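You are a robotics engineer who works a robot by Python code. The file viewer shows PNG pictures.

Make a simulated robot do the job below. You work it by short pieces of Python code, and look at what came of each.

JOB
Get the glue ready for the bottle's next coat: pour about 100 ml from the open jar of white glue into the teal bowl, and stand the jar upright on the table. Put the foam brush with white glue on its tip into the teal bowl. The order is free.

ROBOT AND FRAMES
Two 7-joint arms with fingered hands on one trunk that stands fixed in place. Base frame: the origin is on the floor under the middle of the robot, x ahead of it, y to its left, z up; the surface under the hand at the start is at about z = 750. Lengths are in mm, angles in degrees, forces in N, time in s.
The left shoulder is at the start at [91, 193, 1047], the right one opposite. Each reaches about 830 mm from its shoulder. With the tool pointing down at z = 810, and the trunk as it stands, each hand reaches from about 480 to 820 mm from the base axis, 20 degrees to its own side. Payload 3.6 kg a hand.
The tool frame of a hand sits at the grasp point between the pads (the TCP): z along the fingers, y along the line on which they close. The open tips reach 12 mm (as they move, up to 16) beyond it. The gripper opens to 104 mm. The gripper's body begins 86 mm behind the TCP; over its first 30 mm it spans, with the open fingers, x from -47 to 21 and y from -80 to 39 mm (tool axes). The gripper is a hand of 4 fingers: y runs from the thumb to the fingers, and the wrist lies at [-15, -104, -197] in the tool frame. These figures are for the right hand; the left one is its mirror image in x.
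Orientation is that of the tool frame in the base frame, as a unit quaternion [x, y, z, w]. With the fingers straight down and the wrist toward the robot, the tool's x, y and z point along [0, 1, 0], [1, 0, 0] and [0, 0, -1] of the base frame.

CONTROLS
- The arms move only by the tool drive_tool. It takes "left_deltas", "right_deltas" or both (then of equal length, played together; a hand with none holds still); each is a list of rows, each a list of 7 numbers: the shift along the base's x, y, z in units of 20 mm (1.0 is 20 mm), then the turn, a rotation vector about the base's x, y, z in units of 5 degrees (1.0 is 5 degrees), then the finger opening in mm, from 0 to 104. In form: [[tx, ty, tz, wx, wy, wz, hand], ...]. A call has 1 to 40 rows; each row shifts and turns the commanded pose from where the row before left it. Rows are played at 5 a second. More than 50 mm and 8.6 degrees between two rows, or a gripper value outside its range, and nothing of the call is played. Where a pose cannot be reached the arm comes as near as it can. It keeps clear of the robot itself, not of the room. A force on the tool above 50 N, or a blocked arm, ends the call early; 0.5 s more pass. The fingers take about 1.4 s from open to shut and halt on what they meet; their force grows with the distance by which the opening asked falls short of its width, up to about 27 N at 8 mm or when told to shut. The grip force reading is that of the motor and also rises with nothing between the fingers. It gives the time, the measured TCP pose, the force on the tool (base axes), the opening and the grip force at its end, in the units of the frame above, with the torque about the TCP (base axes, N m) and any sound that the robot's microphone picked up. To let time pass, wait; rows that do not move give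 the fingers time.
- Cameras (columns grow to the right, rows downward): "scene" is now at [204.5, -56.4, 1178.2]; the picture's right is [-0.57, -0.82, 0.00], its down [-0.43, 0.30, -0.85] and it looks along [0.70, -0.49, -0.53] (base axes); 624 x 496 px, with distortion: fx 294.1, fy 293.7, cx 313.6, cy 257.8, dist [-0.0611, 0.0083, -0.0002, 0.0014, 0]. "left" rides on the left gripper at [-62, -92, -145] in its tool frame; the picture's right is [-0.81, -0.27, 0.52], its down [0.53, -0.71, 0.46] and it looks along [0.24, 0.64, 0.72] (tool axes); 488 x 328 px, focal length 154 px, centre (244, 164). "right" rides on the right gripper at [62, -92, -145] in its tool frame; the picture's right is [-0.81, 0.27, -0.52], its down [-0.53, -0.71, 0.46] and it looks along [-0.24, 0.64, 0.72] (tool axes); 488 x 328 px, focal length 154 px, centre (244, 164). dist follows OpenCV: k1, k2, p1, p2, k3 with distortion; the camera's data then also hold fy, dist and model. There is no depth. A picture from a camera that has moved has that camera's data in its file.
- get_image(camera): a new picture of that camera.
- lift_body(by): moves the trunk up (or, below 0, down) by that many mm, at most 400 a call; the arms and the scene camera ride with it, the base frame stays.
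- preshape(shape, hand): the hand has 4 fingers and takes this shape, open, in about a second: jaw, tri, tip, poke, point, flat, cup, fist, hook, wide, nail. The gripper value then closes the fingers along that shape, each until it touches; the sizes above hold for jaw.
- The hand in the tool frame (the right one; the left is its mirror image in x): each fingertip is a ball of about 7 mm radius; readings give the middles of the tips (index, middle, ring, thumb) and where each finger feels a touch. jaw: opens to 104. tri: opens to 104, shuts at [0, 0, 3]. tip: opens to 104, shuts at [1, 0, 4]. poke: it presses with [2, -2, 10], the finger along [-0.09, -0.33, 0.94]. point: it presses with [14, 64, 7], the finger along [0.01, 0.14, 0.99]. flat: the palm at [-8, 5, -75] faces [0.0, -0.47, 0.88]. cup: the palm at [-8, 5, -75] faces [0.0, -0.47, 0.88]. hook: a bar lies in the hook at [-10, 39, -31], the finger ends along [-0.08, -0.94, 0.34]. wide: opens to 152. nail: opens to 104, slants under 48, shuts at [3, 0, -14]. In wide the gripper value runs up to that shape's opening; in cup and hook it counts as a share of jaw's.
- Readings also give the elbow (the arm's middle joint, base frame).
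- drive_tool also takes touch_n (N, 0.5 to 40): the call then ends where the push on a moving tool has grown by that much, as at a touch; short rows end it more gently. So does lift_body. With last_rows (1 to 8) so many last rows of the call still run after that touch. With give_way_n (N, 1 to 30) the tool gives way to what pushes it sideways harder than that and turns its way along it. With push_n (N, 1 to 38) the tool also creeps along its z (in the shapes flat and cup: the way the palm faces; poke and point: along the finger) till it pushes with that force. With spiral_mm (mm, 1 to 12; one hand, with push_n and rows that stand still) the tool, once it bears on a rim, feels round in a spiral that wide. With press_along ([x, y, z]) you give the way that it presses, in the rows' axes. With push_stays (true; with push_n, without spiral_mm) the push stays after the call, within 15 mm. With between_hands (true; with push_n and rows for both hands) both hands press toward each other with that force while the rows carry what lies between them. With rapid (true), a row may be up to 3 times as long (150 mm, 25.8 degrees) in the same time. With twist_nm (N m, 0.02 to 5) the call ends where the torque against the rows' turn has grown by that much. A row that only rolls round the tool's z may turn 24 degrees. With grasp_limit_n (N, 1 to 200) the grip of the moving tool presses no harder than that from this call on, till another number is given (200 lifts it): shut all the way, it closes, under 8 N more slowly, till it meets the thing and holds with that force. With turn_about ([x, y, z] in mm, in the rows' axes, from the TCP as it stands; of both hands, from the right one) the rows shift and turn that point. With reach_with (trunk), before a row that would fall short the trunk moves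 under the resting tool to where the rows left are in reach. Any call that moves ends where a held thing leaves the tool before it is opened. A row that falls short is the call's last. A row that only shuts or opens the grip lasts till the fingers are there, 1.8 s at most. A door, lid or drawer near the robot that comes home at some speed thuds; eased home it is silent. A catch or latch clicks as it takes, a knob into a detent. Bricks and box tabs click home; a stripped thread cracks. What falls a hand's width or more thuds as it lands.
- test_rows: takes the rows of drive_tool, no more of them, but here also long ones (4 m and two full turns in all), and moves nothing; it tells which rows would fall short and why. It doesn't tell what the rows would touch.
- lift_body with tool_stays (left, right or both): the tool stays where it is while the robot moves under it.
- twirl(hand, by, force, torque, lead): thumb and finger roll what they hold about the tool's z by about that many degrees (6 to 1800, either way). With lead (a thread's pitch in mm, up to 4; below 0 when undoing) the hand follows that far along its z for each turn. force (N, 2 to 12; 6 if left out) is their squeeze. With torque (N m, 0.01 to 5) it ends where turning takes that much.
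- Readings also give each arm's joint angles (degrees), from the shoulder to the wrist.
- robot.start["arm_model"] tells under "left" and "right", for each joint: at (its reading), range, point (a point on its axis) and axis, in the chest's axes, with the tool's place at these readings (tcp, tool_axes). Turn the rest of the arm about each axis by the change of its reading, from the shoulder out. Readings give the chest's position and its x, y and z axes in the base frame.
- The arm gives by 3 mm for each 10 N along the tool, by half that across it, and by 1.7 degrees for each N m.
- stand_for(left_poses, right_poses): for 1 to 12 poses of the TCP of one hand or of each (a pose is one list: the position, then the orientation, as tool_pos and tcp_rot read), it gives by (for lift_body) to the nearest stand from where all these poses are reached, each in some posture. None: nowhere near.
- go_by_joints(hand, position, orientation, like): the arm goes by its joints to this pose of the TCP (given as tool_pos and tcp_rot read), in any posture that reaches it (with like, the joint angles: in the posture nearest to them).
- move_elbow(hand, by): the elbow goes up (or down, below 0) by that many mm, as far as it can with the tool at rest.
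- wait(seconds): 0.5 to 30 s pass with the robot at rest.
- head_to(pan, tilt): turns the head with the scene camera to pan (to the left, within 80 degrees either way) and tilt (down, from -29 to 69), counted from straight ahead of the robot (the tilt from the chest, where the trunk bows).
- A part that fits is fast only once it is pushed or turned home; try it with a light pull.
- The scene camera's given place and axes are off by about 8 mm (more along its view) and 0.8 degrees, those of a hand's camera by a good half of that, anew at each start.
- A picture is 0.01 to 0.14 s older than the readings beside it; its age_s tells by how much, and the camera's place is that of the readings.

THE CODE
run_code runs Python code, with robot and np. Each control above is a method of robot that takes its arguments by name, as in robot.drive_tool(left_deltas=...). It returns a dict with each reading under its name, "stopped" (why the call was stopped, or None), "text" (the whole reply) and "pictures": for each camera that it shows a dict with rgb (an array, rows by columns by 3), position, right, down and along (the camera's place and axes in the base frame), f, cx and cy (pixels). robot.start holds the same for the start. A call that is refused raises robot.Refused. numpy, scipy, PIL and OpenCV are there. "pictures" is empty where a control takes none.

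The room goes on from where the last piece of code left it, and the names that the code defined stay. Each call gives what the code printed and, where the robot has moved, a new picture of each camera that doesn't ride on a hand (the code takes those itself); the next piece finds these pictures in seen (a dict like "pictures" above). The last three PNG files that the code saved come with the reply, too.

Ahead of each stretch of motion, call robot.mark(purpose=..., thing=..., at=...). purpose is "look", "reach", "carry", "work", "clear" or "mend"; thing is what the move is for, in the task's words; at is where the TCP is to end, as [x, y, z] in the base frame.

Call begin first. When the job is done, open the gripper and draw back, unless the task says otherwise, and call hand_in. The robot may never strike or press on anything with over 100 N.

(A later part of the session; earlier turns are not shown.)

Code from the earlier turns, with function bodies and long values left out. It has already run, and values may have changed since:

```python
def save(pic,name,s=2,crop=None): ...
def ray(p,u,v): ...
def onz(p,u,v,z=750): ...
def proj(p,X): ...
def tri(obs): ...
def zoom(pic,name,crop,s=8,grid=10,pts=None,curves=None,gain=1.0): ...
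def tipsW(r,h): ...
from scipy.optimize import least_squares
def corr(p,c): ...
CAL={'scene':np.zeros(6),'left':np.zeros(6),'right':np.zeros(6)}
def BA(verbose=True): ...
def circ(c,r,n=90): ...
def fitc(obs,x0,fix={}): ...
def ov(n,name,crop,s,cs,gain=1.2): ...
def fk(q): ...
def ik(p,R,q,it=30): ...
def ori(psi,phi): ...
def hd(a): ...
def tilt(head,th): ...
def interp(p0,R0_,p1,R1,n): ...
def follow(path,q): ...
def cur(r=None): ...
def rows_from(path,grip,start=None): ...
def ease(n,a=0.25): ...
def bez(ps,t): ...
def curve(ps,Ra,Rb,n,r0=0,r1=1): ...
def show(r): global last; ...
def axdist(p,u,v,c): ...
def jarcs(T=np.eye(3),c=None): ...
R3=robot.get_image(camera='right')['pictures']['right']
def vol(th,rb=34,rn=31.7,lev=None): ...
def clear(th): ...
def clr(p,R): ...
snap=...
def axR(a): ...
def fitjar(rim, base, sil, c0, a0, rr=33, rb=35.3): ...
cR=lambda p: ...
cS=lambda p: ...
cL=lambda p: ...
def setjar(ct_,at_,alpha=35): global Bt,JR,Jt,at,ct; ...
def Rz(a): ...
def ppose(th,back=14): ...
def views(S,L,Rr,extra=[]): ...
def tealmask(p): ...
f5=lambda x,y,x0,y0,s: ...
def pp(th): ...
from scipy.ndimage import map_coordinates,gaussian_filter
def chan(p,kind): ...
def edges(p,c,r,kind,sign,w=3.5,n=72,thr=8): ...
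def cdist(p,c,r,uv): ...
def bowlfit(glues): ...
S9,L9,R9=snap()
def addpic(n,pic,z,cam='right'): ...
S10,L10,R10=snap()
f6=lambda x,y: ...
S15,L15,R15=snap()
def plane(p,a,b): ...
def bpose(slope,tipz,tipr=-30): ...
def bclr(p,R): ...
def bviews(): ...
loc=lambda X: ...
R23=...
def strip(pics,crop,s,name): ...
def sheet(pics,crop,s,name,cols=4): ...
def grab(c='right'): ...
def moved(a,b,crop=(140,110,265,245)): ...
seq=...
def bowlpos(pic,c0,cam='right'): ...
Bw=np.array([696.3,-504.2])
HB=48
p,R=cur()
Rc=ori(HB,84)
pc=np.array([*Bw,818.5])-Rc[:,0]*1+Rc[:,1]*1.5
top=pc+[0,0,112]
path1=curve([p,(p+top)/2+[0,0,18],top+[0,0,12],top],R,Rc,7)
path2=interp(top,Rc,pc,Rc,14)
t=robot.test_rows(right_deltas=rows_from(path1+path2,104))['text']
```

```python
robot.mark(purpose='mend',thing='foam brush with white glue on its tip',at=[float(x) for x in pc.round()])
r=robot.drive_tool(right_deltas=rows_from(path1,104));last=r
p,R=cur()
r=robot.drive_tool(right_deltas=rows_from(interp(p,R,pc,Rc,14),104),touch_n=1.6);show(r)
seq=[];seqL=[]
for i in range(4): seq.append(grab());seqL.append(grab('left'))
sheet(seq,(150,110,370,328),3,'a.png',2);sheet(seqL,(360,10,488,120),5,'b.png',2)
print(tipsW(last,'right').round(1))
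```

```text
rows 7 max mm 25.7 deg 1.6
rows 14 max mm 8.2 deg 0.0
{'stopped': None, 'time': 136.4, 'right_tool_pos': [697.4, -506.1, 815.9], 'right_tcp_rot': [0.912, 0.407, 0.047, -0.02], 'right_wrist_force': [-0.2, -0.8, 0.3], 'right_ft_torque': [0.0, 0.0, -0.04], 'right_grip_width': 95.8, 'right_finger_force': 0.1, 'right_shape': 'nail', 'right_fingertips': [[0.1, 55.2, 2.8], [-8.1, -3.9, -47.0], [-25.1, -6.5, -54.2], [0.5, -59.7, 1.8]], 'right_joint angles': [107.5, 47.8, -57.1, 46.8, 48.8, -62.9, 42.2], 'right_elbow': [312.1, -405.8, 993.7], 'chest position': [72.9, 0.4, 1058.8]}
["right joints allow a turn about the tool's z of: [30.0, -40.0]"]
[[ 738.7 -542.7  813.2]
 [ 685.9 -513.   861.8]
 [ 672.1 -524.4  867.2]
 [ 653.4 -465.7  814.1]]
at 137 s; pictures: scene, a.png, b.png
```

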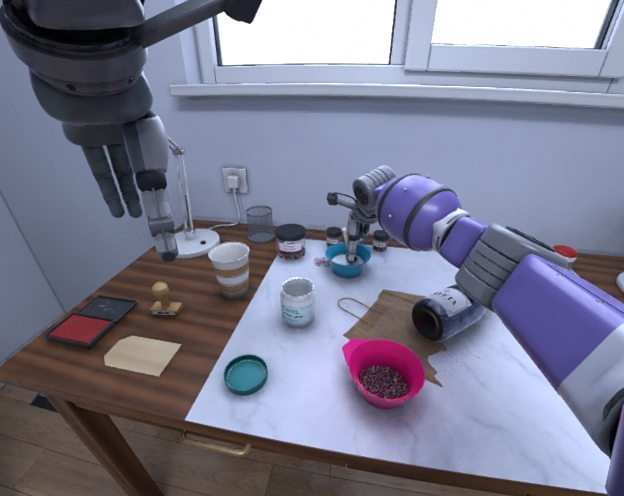

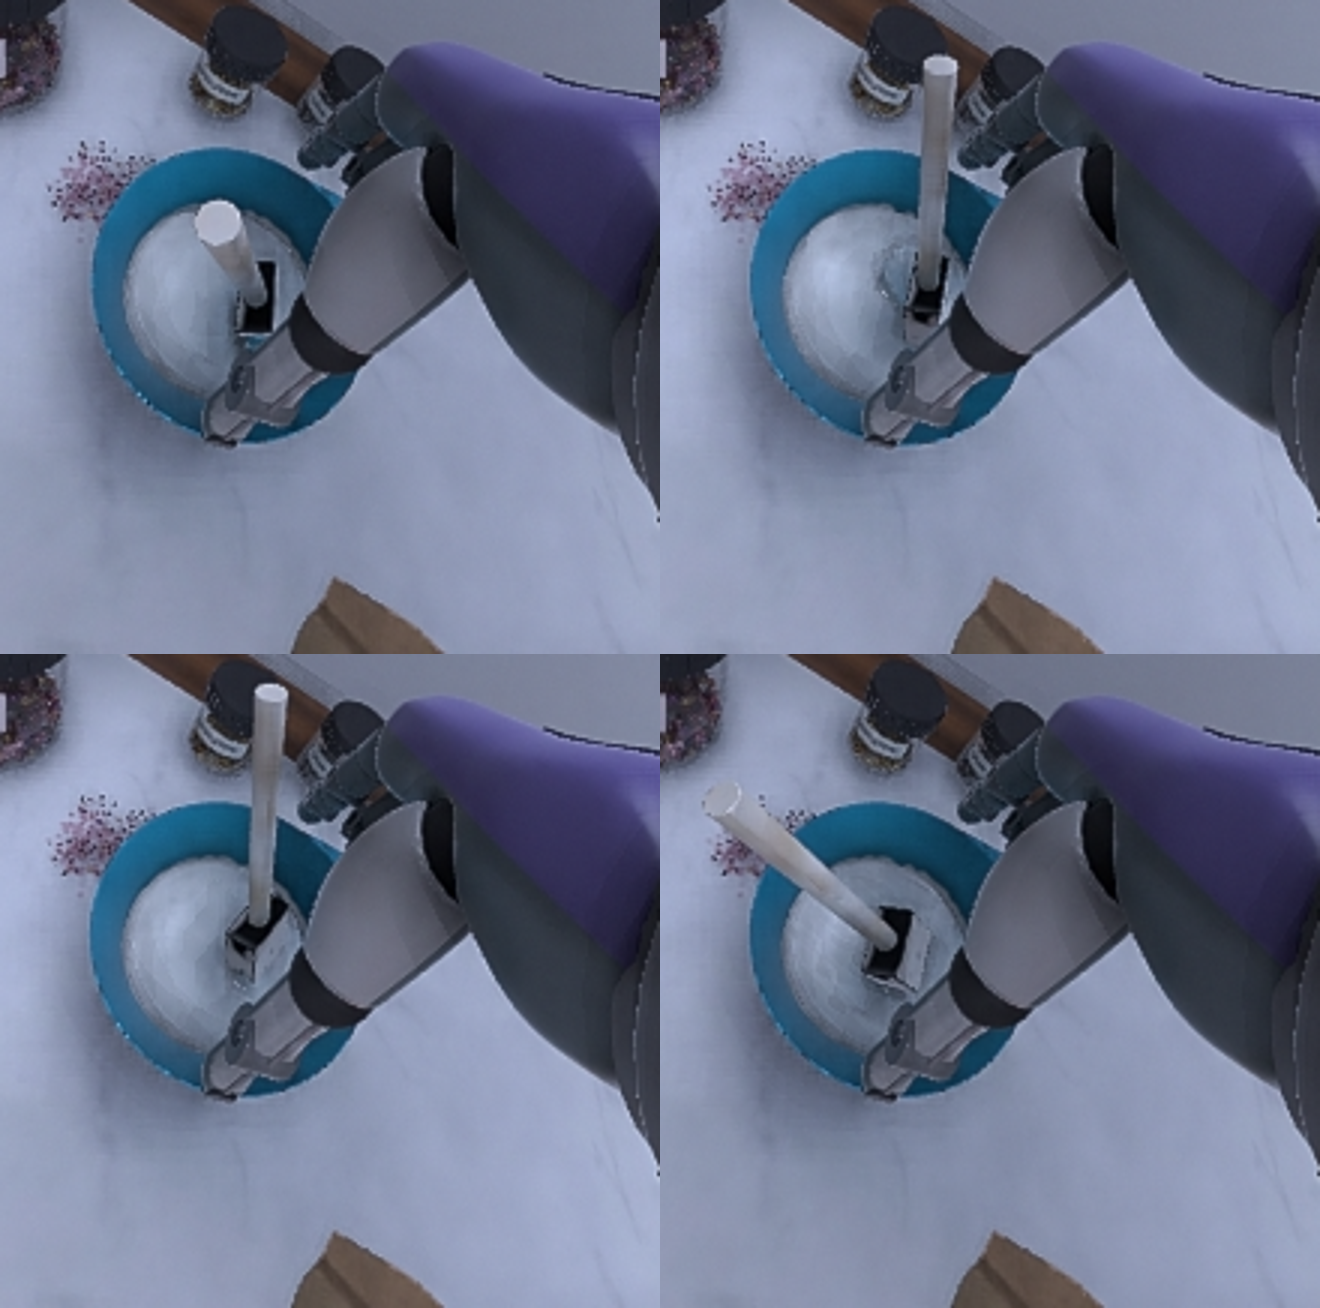

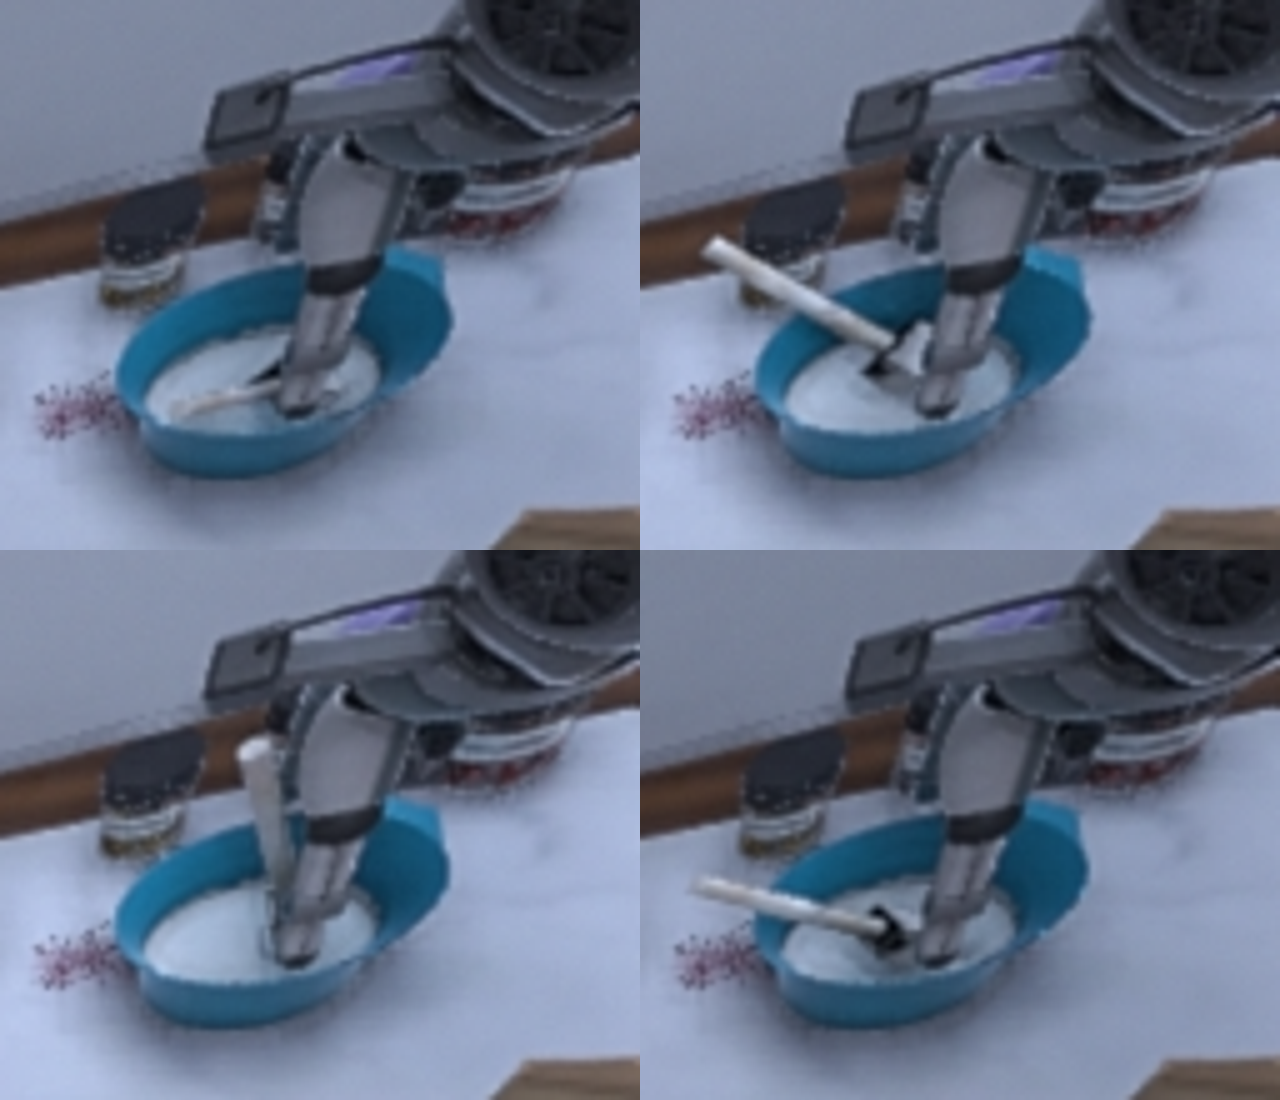

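```python
b1=bowlpos(seq[-1],Bw);b2=bowlpos(seqL[-1],Bw,'left');print(b1,b2)
Bw=np.array(b1[0]) if np.linalg.norm(b1[0]-Bw)<15 else Bw
def tipz(o): return -14.5+17*np.clip((o-48)/56,0,1)
def gate(s,o,phi,zt_=814.5):
    R=ori(HB,phi);tl=np.array([np.interp(o,[20,104],[2.5,0.5]),-1.5,tipz(o)])
    return np.array([*Bw,zt_])+hd(HB)*s-R@tl,R
SS=[8,16,24,31,37,42,47,51,55,58,61,63,65,66];OO=[104,104,100,93,85,77,68,58,48,40,32,26,22,22]
path=[gate(s,o,np.interp(s,[0,66],[84,74])) for s,o in zip(SS,OO)]
rows=rows_from(path,OO)
robot.mark(purpose='mend',thing='foam brush with white glue on its tip',at=[float(x) for x in path[-1][0].round()])
r=robot.drive_tool(right_deltas=rows,touch_n=2.0);show(r)
seq=[];seqL=[]
for i in range(4): seq.append(grab());seqL.append(grab('left'))
sheet(seq,(170,110,370,310),3,'a.png',2);sheet(seqL,(350,10,478,120),5,'b.png',2)
print(tipsW(last,'right').round(1))
```

```text
(array([ 695.9, -496.4]), 54) (array([ 698.3, -496.5]), 46)
rows 14 max mm 14.8 deg 1.4
{'stopped': "stopped in row 7 (right hand): the force on the tool changed by as much as was asked; the commanded pose now lies on the row's line, as far along as the tool got", 'time': 140.1, 'right_tool_pos': [724.9, -466.8, 811.5], 'right_tcp_rot': [0.908, 0.404, 0.099, -0.046], 'right_wrist_force': [-0.1, 0.6, 2.4], 'right_ft_torque': [0.01, 0.04, -0.01], 'right_grip_width': 71.8, 'right_finger_force': 6.0, 'right_shape': 'nail', 'right_fingertips': [[0.2, 40.4, 3.8], [-9.2, -3.2, -48.7], [-24.6, -6.8, -56.7], [0.8, -41.8, 2.7]], 'right_touch': [[-2.0, 39.0, 8.3], None, None, [-2.8, -41.8, 9.1]], 'right_joint angles': [106.6, 44.0, -54.6, 45.2, 49.5, -59.8, 45.4], 'right_elbow': [324.1, -393.1, 987.9], 'chest position': [72.7, 0.7, 1058.8]}
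["right joints allow a turn about the tool's z of: [30.0, -40.0]", "stopped in row 7 (right hand): the force on the tool changed by as much as was asked; the commanded pose now lies on the row's line, as far along as the tool got"]
[[ 755.6 -493.1  807.7]
 [ 709.6 -479.3  857.1]
 [ 695.7 -489.4  861.5]
 [ 694.7 -437.8  809.2]]
at 141 s; pictures: scene, a.png, b.png
```

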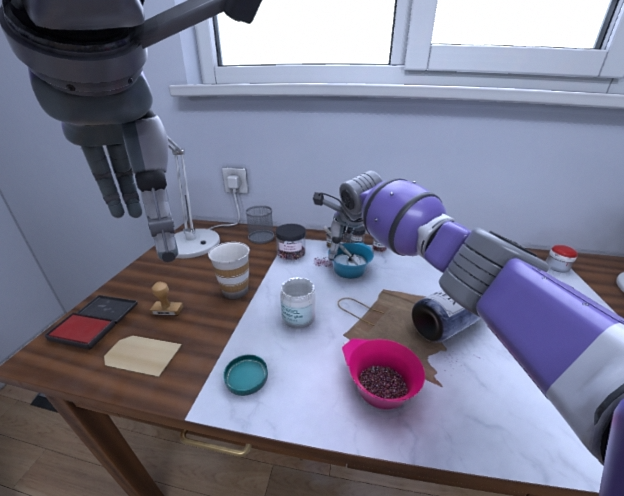

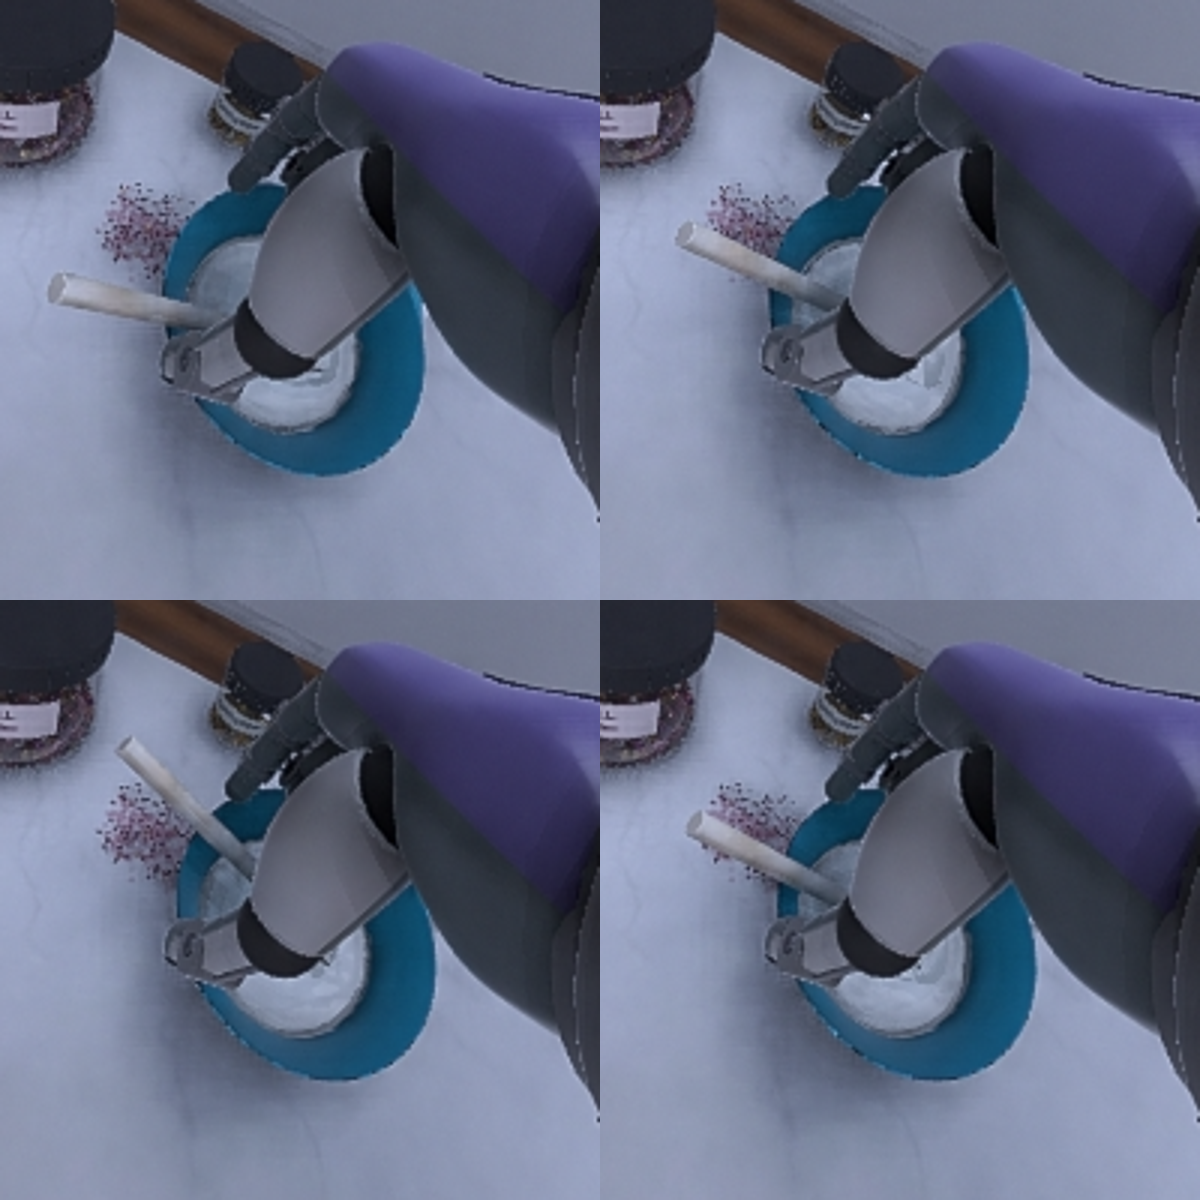

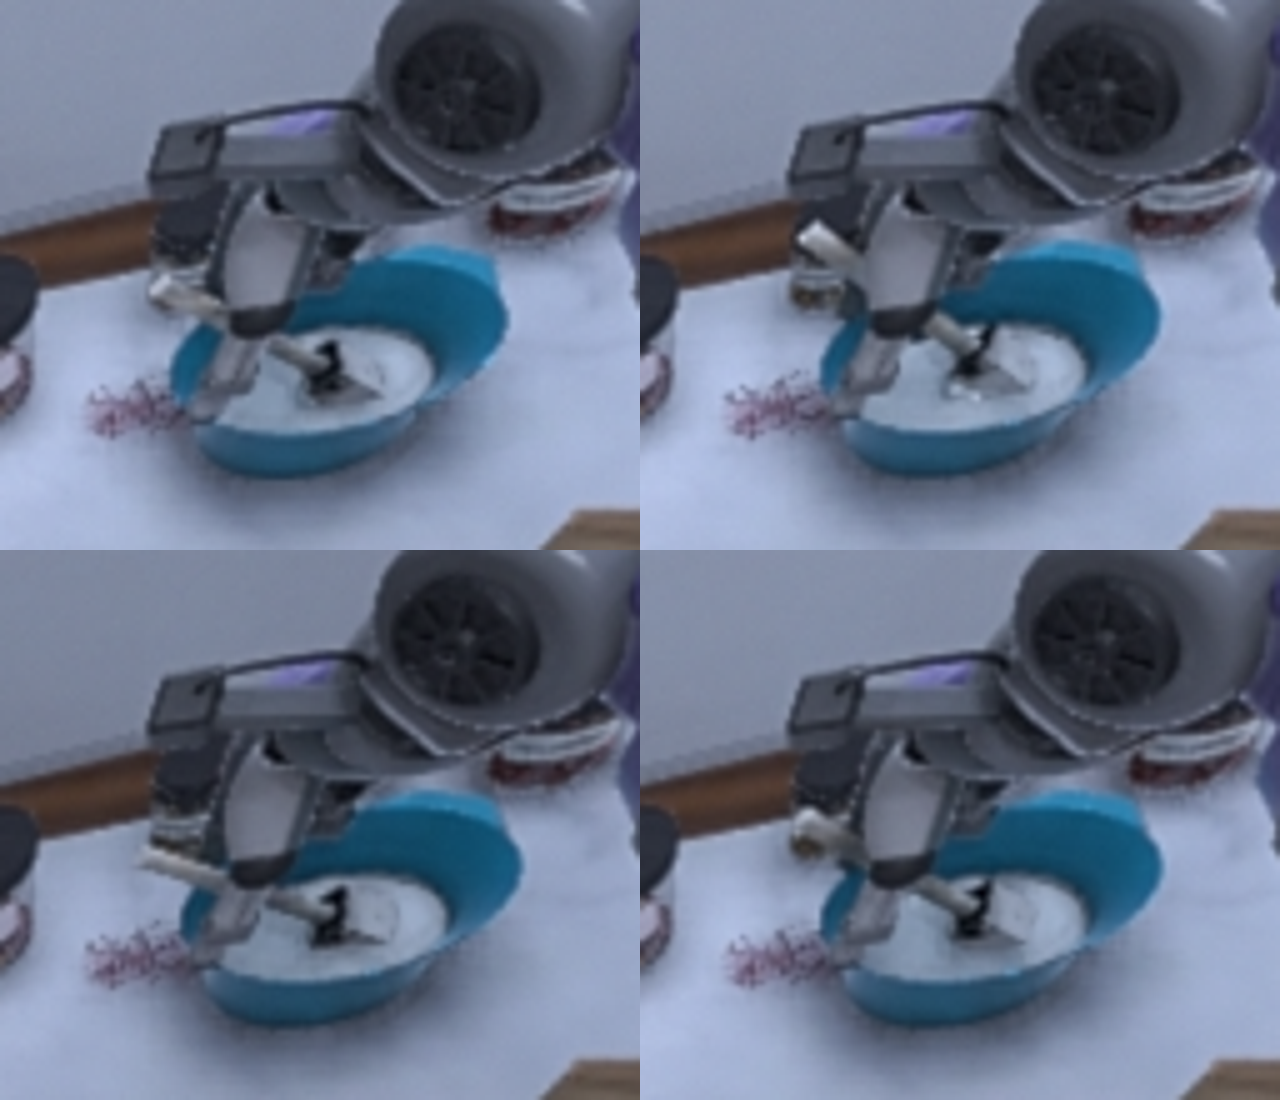

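```python
r=robot.drive_tool(right_deltas=[[0,0,0.3,0,0,0,72]]);show(r)
seq=[];seqL=[]
for i in range(2): seq.append(grab());seqL.append(grab('left'))
sheet(seq,(170,110,370,310),3,'a.png',2);sheet(seqL,(350,10,478,120),5,'b.png',2)
print(tipsW(last,'right').round(1))
for c0 in (Bw,Bw+[-3,-6]): print(bowlpos(seq[-1],c0),bowlpos(seqL[-1],c0,'left'))
```

```text
{'stopped': None, 'time': 143.8, 'right_tool_pos': [722.9, -466.2, 816.5], 'right_tcp_rot': [0.908, 0.404, 0.098, -0.045], 'right_wrist_force': [0.3, -0.9, -0.3], 'right_ft_torque': [0.01, 0.02, -0.02], 'right_grip_width': 72.4, 'right_finger_force': 0.1, 'right_shape': 'nail', 'right_fingertips': [[0.2, 40.4, 3.8], [-8.7, -3.6, -49.9], [-25.3, -6.7, -59.2], [0.1, -42.5, 3.9]], 'right_joint angles': [106.9, 44.2, -54.6, 45.6, 49.5, -60.5, 45.4], 'right_elbow': [322.9, -394.0, 990.8], 'chest position': [72.9, 0.4, 1058.8]}
["right joints allow a turn about the tool's z of: [30.0, -40.0]"]
[[ 753.6 -492.5  812.7]
 [ 707.5 -478.1  863.4]
 [ 693.  -489.6  868.9]
 [ 691.9 -437.1  812.8]]
(array([ 690.9, -503.4]), 53) (array([ 692.8, -502.1]), 42)
(array([ 690.9, -503.6]), 50) (array([ 692.9, -502.2]), 42)
at 144 s; pictures: scene, a.png, b.png
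```

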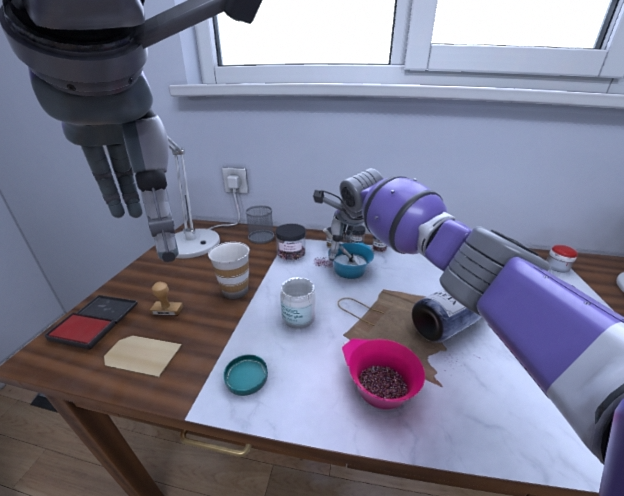

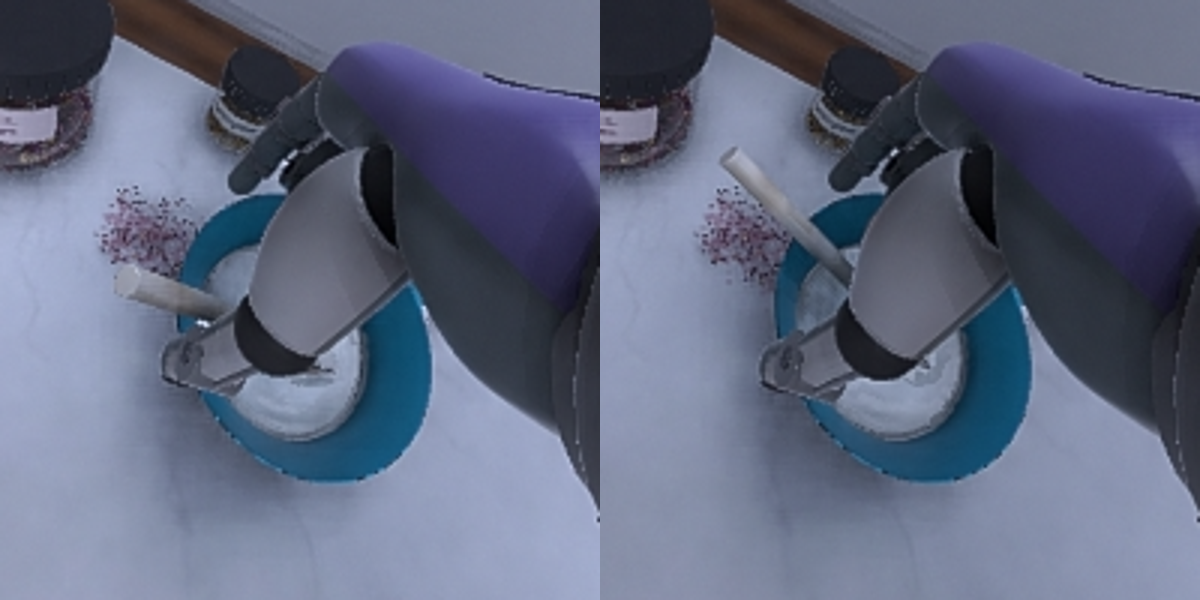

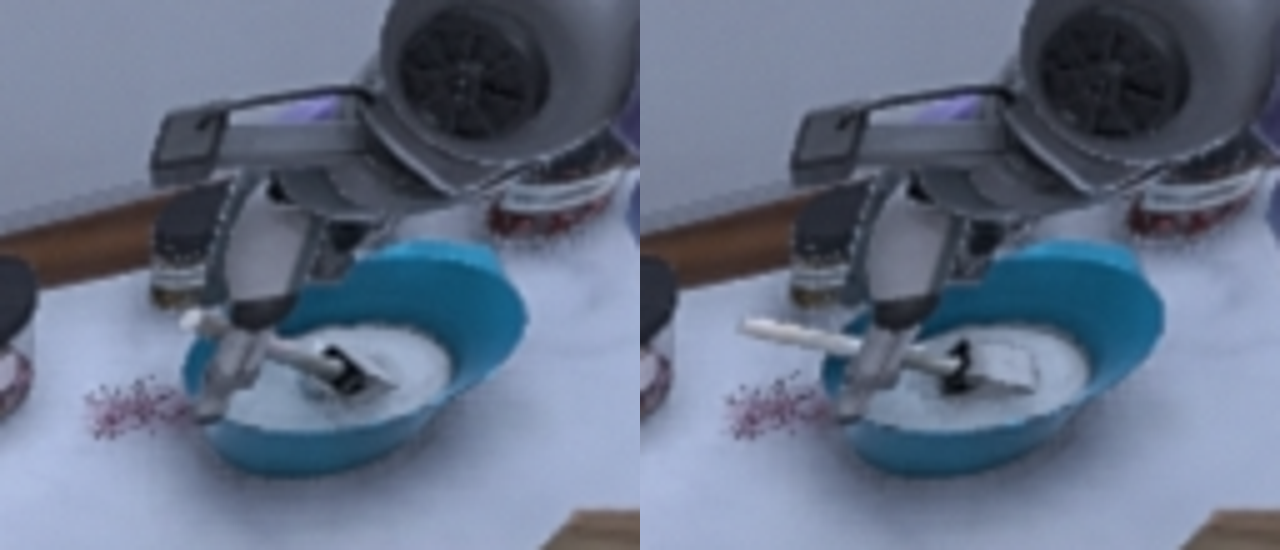

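```python
Bw=np.array([691.3,-503.2])
def gate(s,tz,phi,zt_=814.):
    R=ori(HB,phi);return np.array([*Bw,zt_])+hd(HB)*s-R@np.array([1.5,-1.5,tz]),R
SS=[54,60,65,69,72,72,72,72,71,70,70];OO=[72,66,60,54,48,42,36,30,26,22,22];TZ=[3.5,3.5,3.5,3.5,3,0,-4,-8,-12,-14.5,-14.5]
path=[gate(s,tz,np.interp(s,[48,70],[77.6,75])) for s,tz in zip(SS,TZ)]
r=robot.drive_tool(right_deltas=rows_from(path,OO),touch_n=2.0);show(r)
seq=[];seqL=[]
for i in range(4): seq.append(grab());seqL.append(grab('left'))
sheet(seq,(190,130,370,300),4,'a.png',2);sheet(seqL,(350,10,478,120),5,'b.png',2)
print(tipsW(last,'right').round(1));print(bowlpos(seq[-1],Bw),bowlpos(seqL[-1],Bw,'left'))
```

```text
rows 11 max mm 6.0 deg 0.7
{'stopped': None, 'time': 149.2, 'right_tool_pos': [741.0, -451.4, 800.1], 'right_tcp_rot': [0.906, 0.404, 0.117, -0.054], 'right_wrist_force': [0.3, 0.1, -0.3], 'right_ft_torque': [0.0, 0.0, 0.04], 'right_grip_width': 40.9, 'right_finger_force': 6.0, 'right_shape': 'nail', 'right_fingertips': [[3.7, 16.0, -14.6], [-9.1, -3.7, -51.0], [-24.9, -7.1, -58.5], [1.2, -31.0, -4.5]], 'right_joint angles': [106.6, 39.9, -53.6, 39.7, 49.2, -56.2, 44.8], 'right_elbow': [333.5, -376.3, 983.2], 'chest position': [72.9, 0.4, 1058.8]}
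["right joints allow a turn about the tool's z of: [20.0, -30.0]"]
[[ 752.8 -462.2  815.1]
 [ 723.8 -465.3  847.1]
 [ 709.8 -475.8  850.3]
 [ 717.9 -430.7  804.9]]
(array([ 690.6, -506. ]), 8) (array([ 689.3, -506.1]), 26)
at 150 s; pictures: scene, a.png, b.png
```

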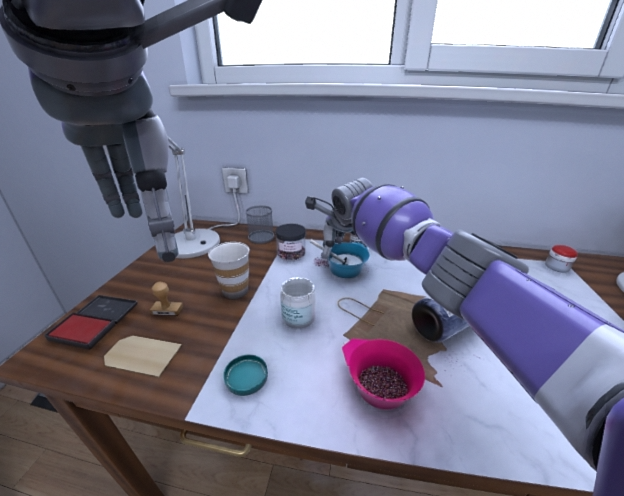

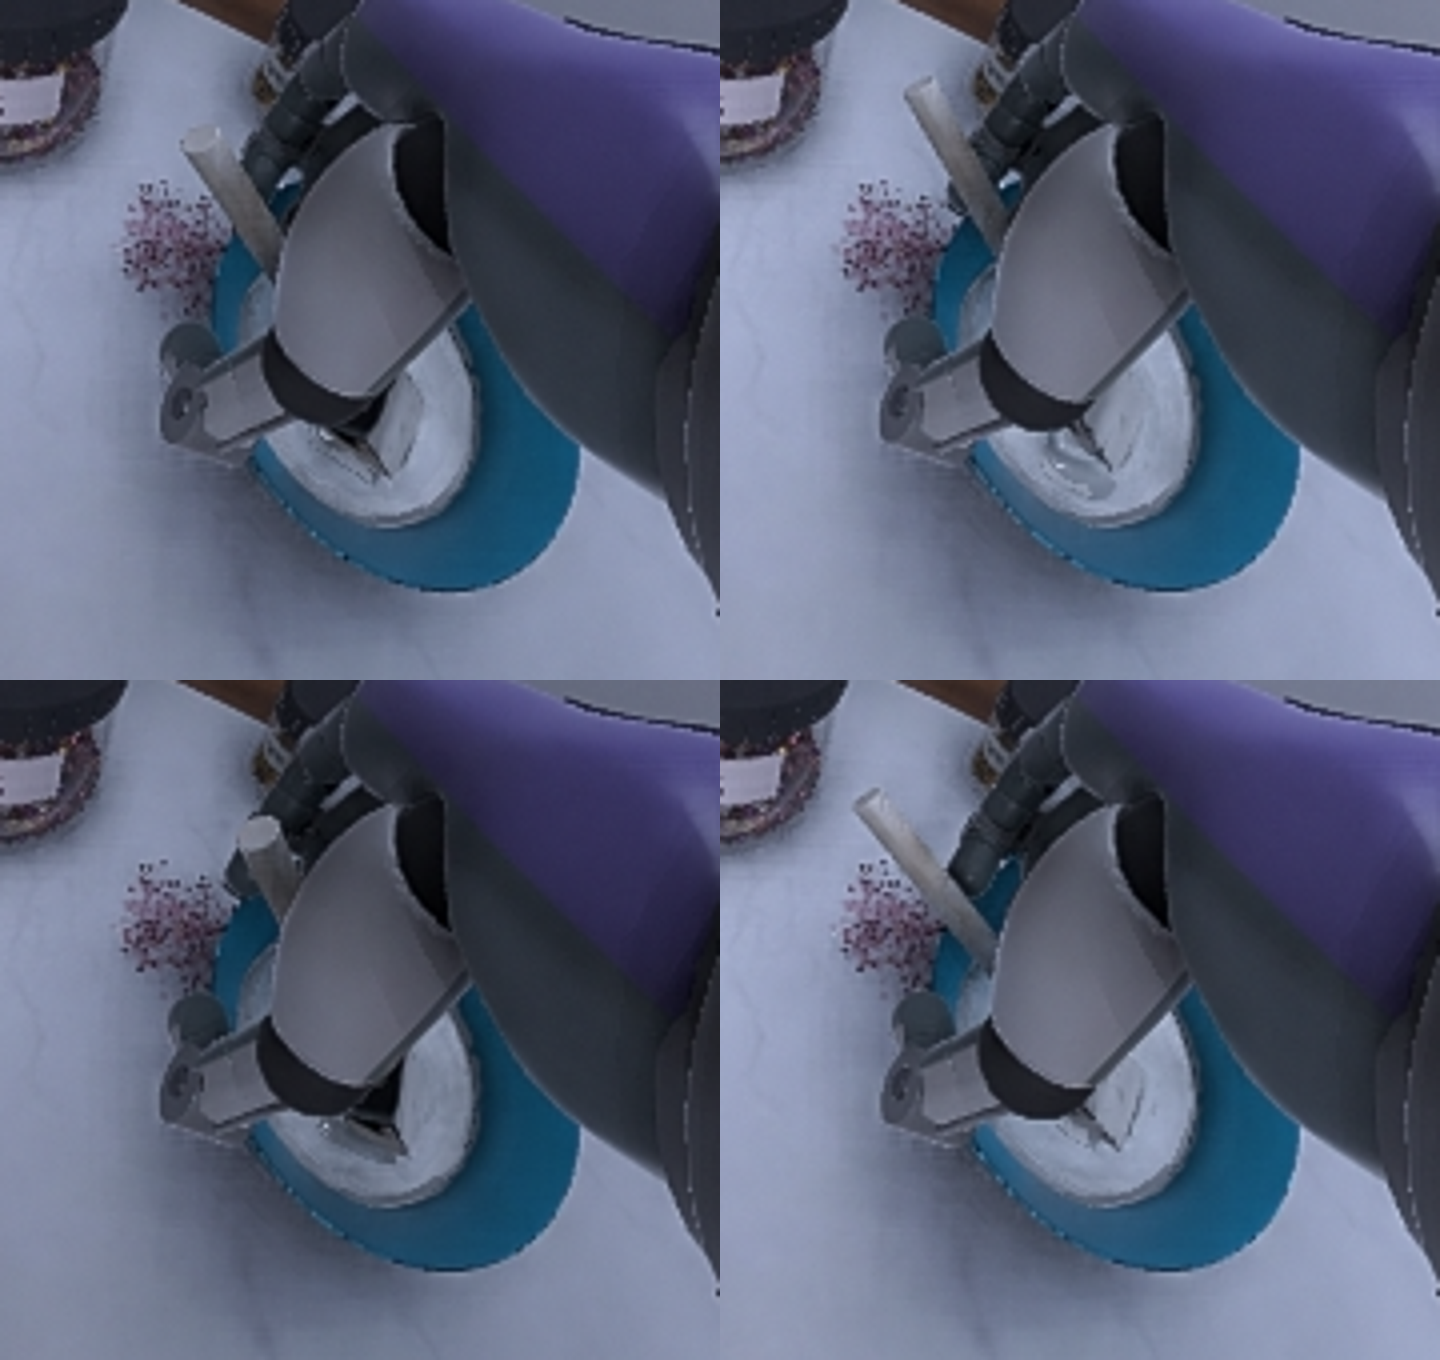

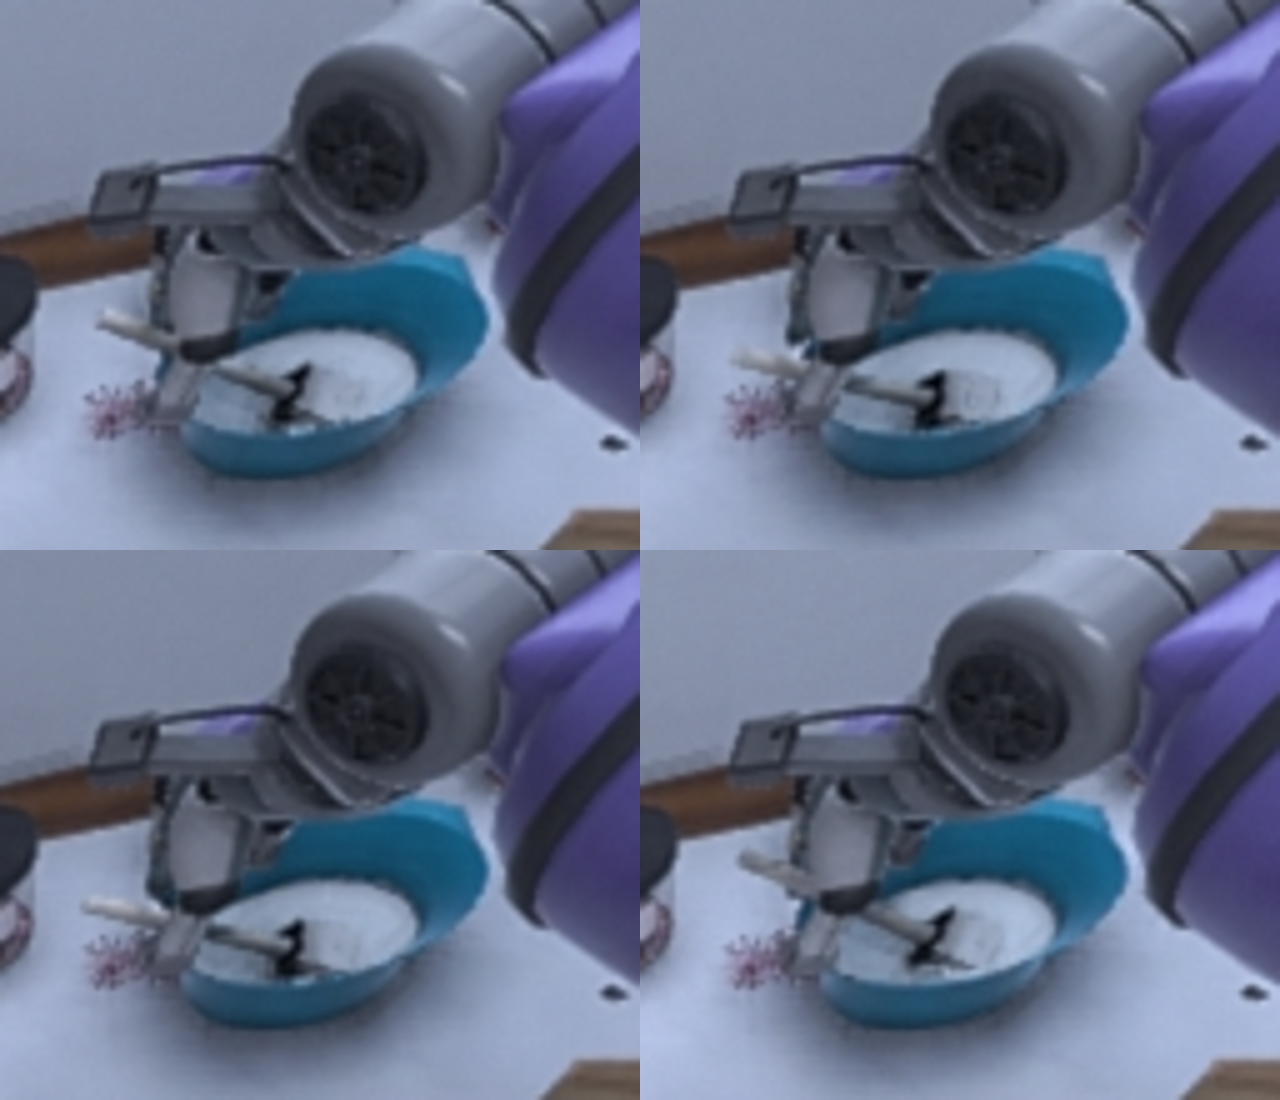

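```python
Sx,Lx,Rx=snap()
bc=[circ([691.3,-503.2,801.5],59.5),circ([691.3,-503.2,750],41)]
q=cR(Rx);zoom(q,'a.png',(210,150,360,295),7,curves=[proj(q,c) for c in bc],gain=1.4)
q=cL(Lx);zoom(q,'b.png',(360,35,465,115),9,curves=[proj(q,c) for c in bc],gain=1.2)
q=cS(Sx);zoom(q,'c.png',(305,215,385,290),12,curves=[proj(q,c) for c in bc],gain=1.2)
```

```text
at 152 s; pictures: a.png, b.png, c.png
```

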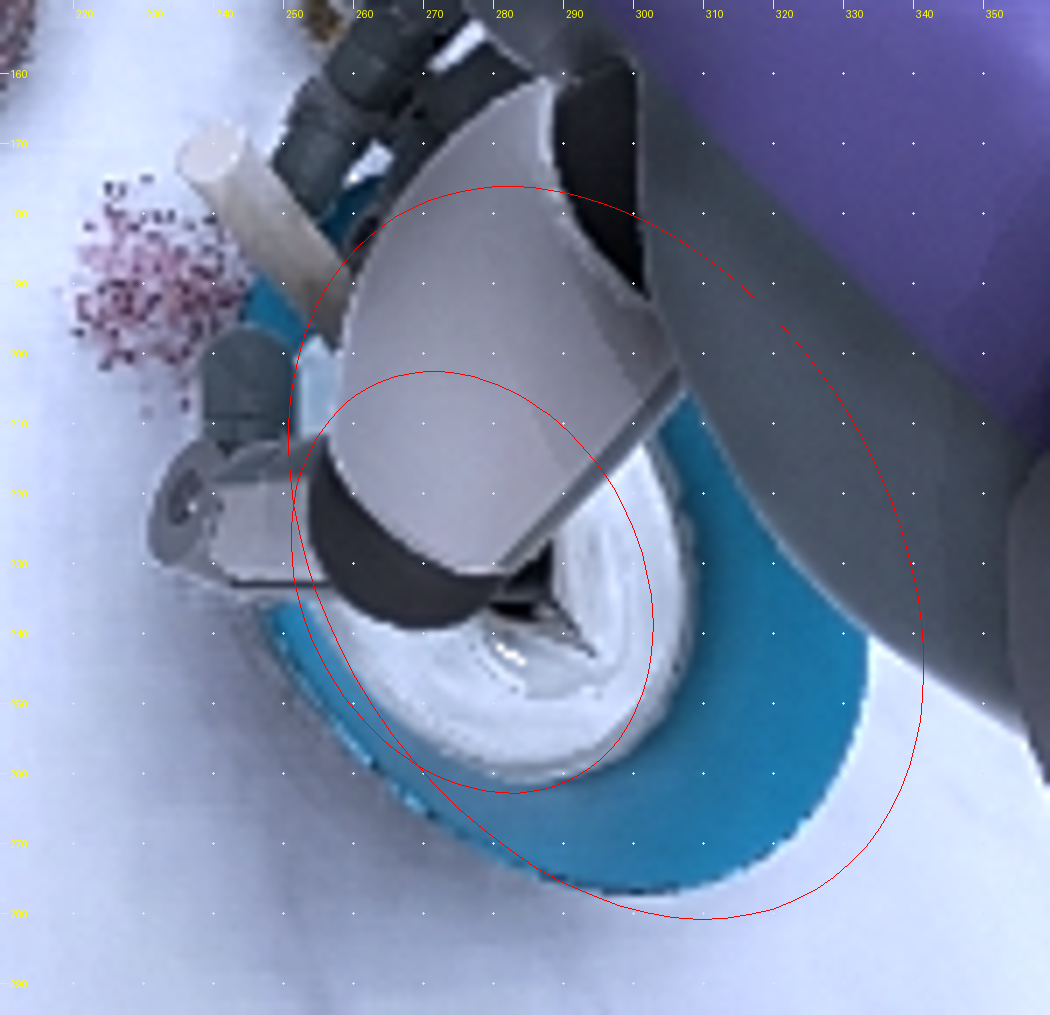

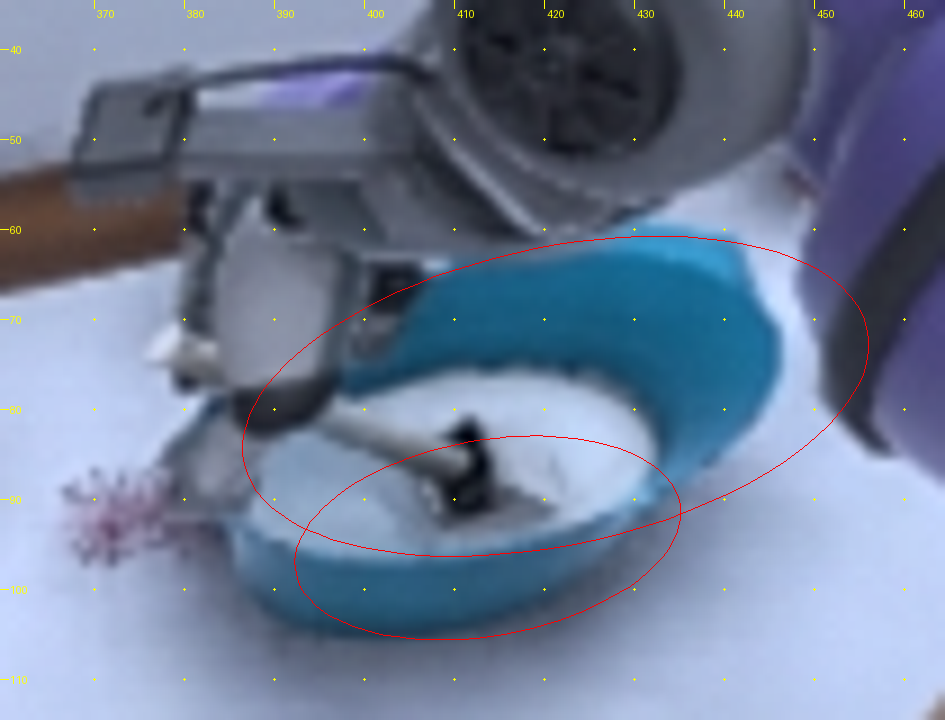

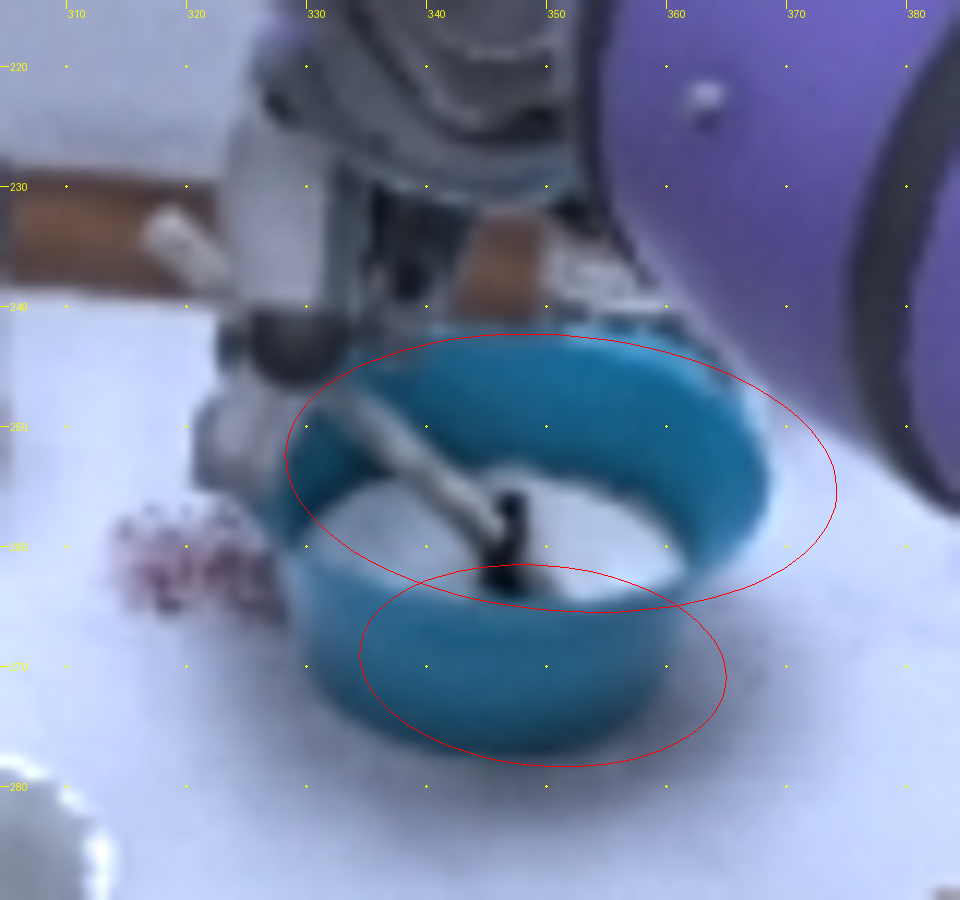

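```python
def tealedge(pic):
    a=np.asarray(pic['rgb']).astype(float);m=((a[...,2]-a[...,0])>0.22*a.sum(2)*0.9)&((a[...,1]-a[...,0])>0.12*a.sum(2))
    return m
def bowlfind(pics,c0,span=20):
    best=None;cand=[np.array(c0)+[dx,dy] for dx in np.arange(-span,span+1,2.) for dy in np.arange(-span,span+1,2.)]
    Ms=[(corr(p,CAL[cam]),gaussian_filter(tealedge(p).astype(float),0.7)) for p,cam in pics]
    ci=circ([0,0,801.5],56.5,48);co=circ([0,0,801.5],63,48)
    def sc(c):
        t=0
        for q,M in Ms:
            a=proj(q,ci+[*c,0]).round().astype(int);b=proj(q,co+[*c,0]).round().astype(int)
            a=np.clip(a,0,[M.shape[1]-1,M.shape[0]-1]);b=np.clip(b,0,[M.shape[1]-1,M.shape[0]-1]);t+=(M[a[:,1],a[:,0]]-M[b[:,1],b[:,0]]).clip(0).sum()
        return t
    s=[sc(c) for c in cand];return cand[int(np.argmax(s))]
c=bowlfind([(Rx,'right'),(Lx,'left')],[700,-493],14);print(c,bowlpos(Rx,c),bowlpos(Lx,c,'left'),bowlpos(Sx,c,'scene'))
Rn=grab();cn,_=bowlpos(Rn,c);print('now',cn,_)
Bw=np.array(cn) if np.linalg.norm(cn-c)<8 else c
pt,Rt=gate(70,-14.5,74,813.);print(pt,cur()[0])
path=curve([cur()[0],(cur()[0]+pt)/2+[0,0,2],pt],cur()[1],Rt,4)
r=robot.drive_tool(right_deltas=rows_from(path,22));show(r)
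seq=[grab()];seqL=[grab('left')]
r=robot.drive_tool(right_deltas=[[0,0,0,0,0,0,0]],grasp_limit_n=8);show(r)
for i in range(3): seq.append(grab());seqL.append(grab('left'))
sheet(seq,(190,130,370,300),4,'a.png',2);sheet(seqL,(350,10,478,120),5,'b.png',2)
print(tipsW(last,'right').round(1));print(bowlpos(seq[-1],Bw),bowlpos(seqL[-1],Bw,'left'))
```

```text
[ 700. -495.] (array([ 698.2, -494.8]), 32) (array([ 701. , -493.1]), 35) (array([ 700.3, -492.2]), 43)
now [ 698.2 -494.7] 32
[ 747.86338742 -441.78493523  798.64824938] [ 741.  -451.4  800.1]
rows 4 max mm 3.8 deg 0.4
{'stopped': None, 'time': 156.6, 'right_tool_pos': [750.1, -441.4, 797.3], 'right_tcp_rot': [0.904, 0.404, 0.127, -0.054], 'right_wrist_force': [0.8, -0.4, 0.1], 'right_ft_torque': [0.02, 0.04, 0.01], 'right_grip_width': 22.7, 'right_finger_force': 0.1, 'right_shape': 'nail', 'right_fingertips': [[2.5, 18.0, -13.7], [-8.8, -3.9, -46.6], [-24.3, -6.2, -56.2], [2.1, -18.5, -14.7]], 'right_joint angles': [106.5, 38.5, -53.4, 38.7, 48.6, -54.9, 45.7], 'right_elbow': [340.2, -367.9, 983.0], 'chest position': [73.0, 0.5, 1058.8]}
["right joints allow a turn about the tool's z of: [20.0, -30.0]"]
{'stopped': None, 'time': 158.8, 'right_tool_pos': [749.8, -441.8, 797.1], 'right_tcp_rot': [0.905, 0.403, 0.127, -0.053], 'right_wrist_force': [-0.2, 0.0, -0.1], 'right_mean force': [-0.07, 0.06, -0.01], 'right_ft_torque': [-0.03, 0.0, -0.03], 'right_grip_width': 0.0, 'right_finger_force': 5.3, 'right_shape': 'nail', 'right_fingertips': [[4.0, 4.3, -13.5], [-7.5, -3.8, -46.9], [-24.8, -6.6, -54.9], [3.1, -9.4, -14.4]], 'right_joint angles': [106.5, 38.6, -53.4, 38.7, 48.6, -54.9, 45.7], 'right_elbow': [340.2, -367.9, 983.0], 'chest position': [72.9, 0.4, 1058.8]}
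["right joints allow a turn about the tool's z of: [20.0, -30.0]"]
[[ 753.  -444.5  811.2]
 [ 733.4 -453.9  840.2]
 [ 718.7 -466.   843.1]
 [ 742.1 -436.1  811.7]]
(array([ 699.1, -492.1]), 29) (array([ 699. , -496.6]), 30)
at 159 s; pictures: scene, a.png, b.png
```

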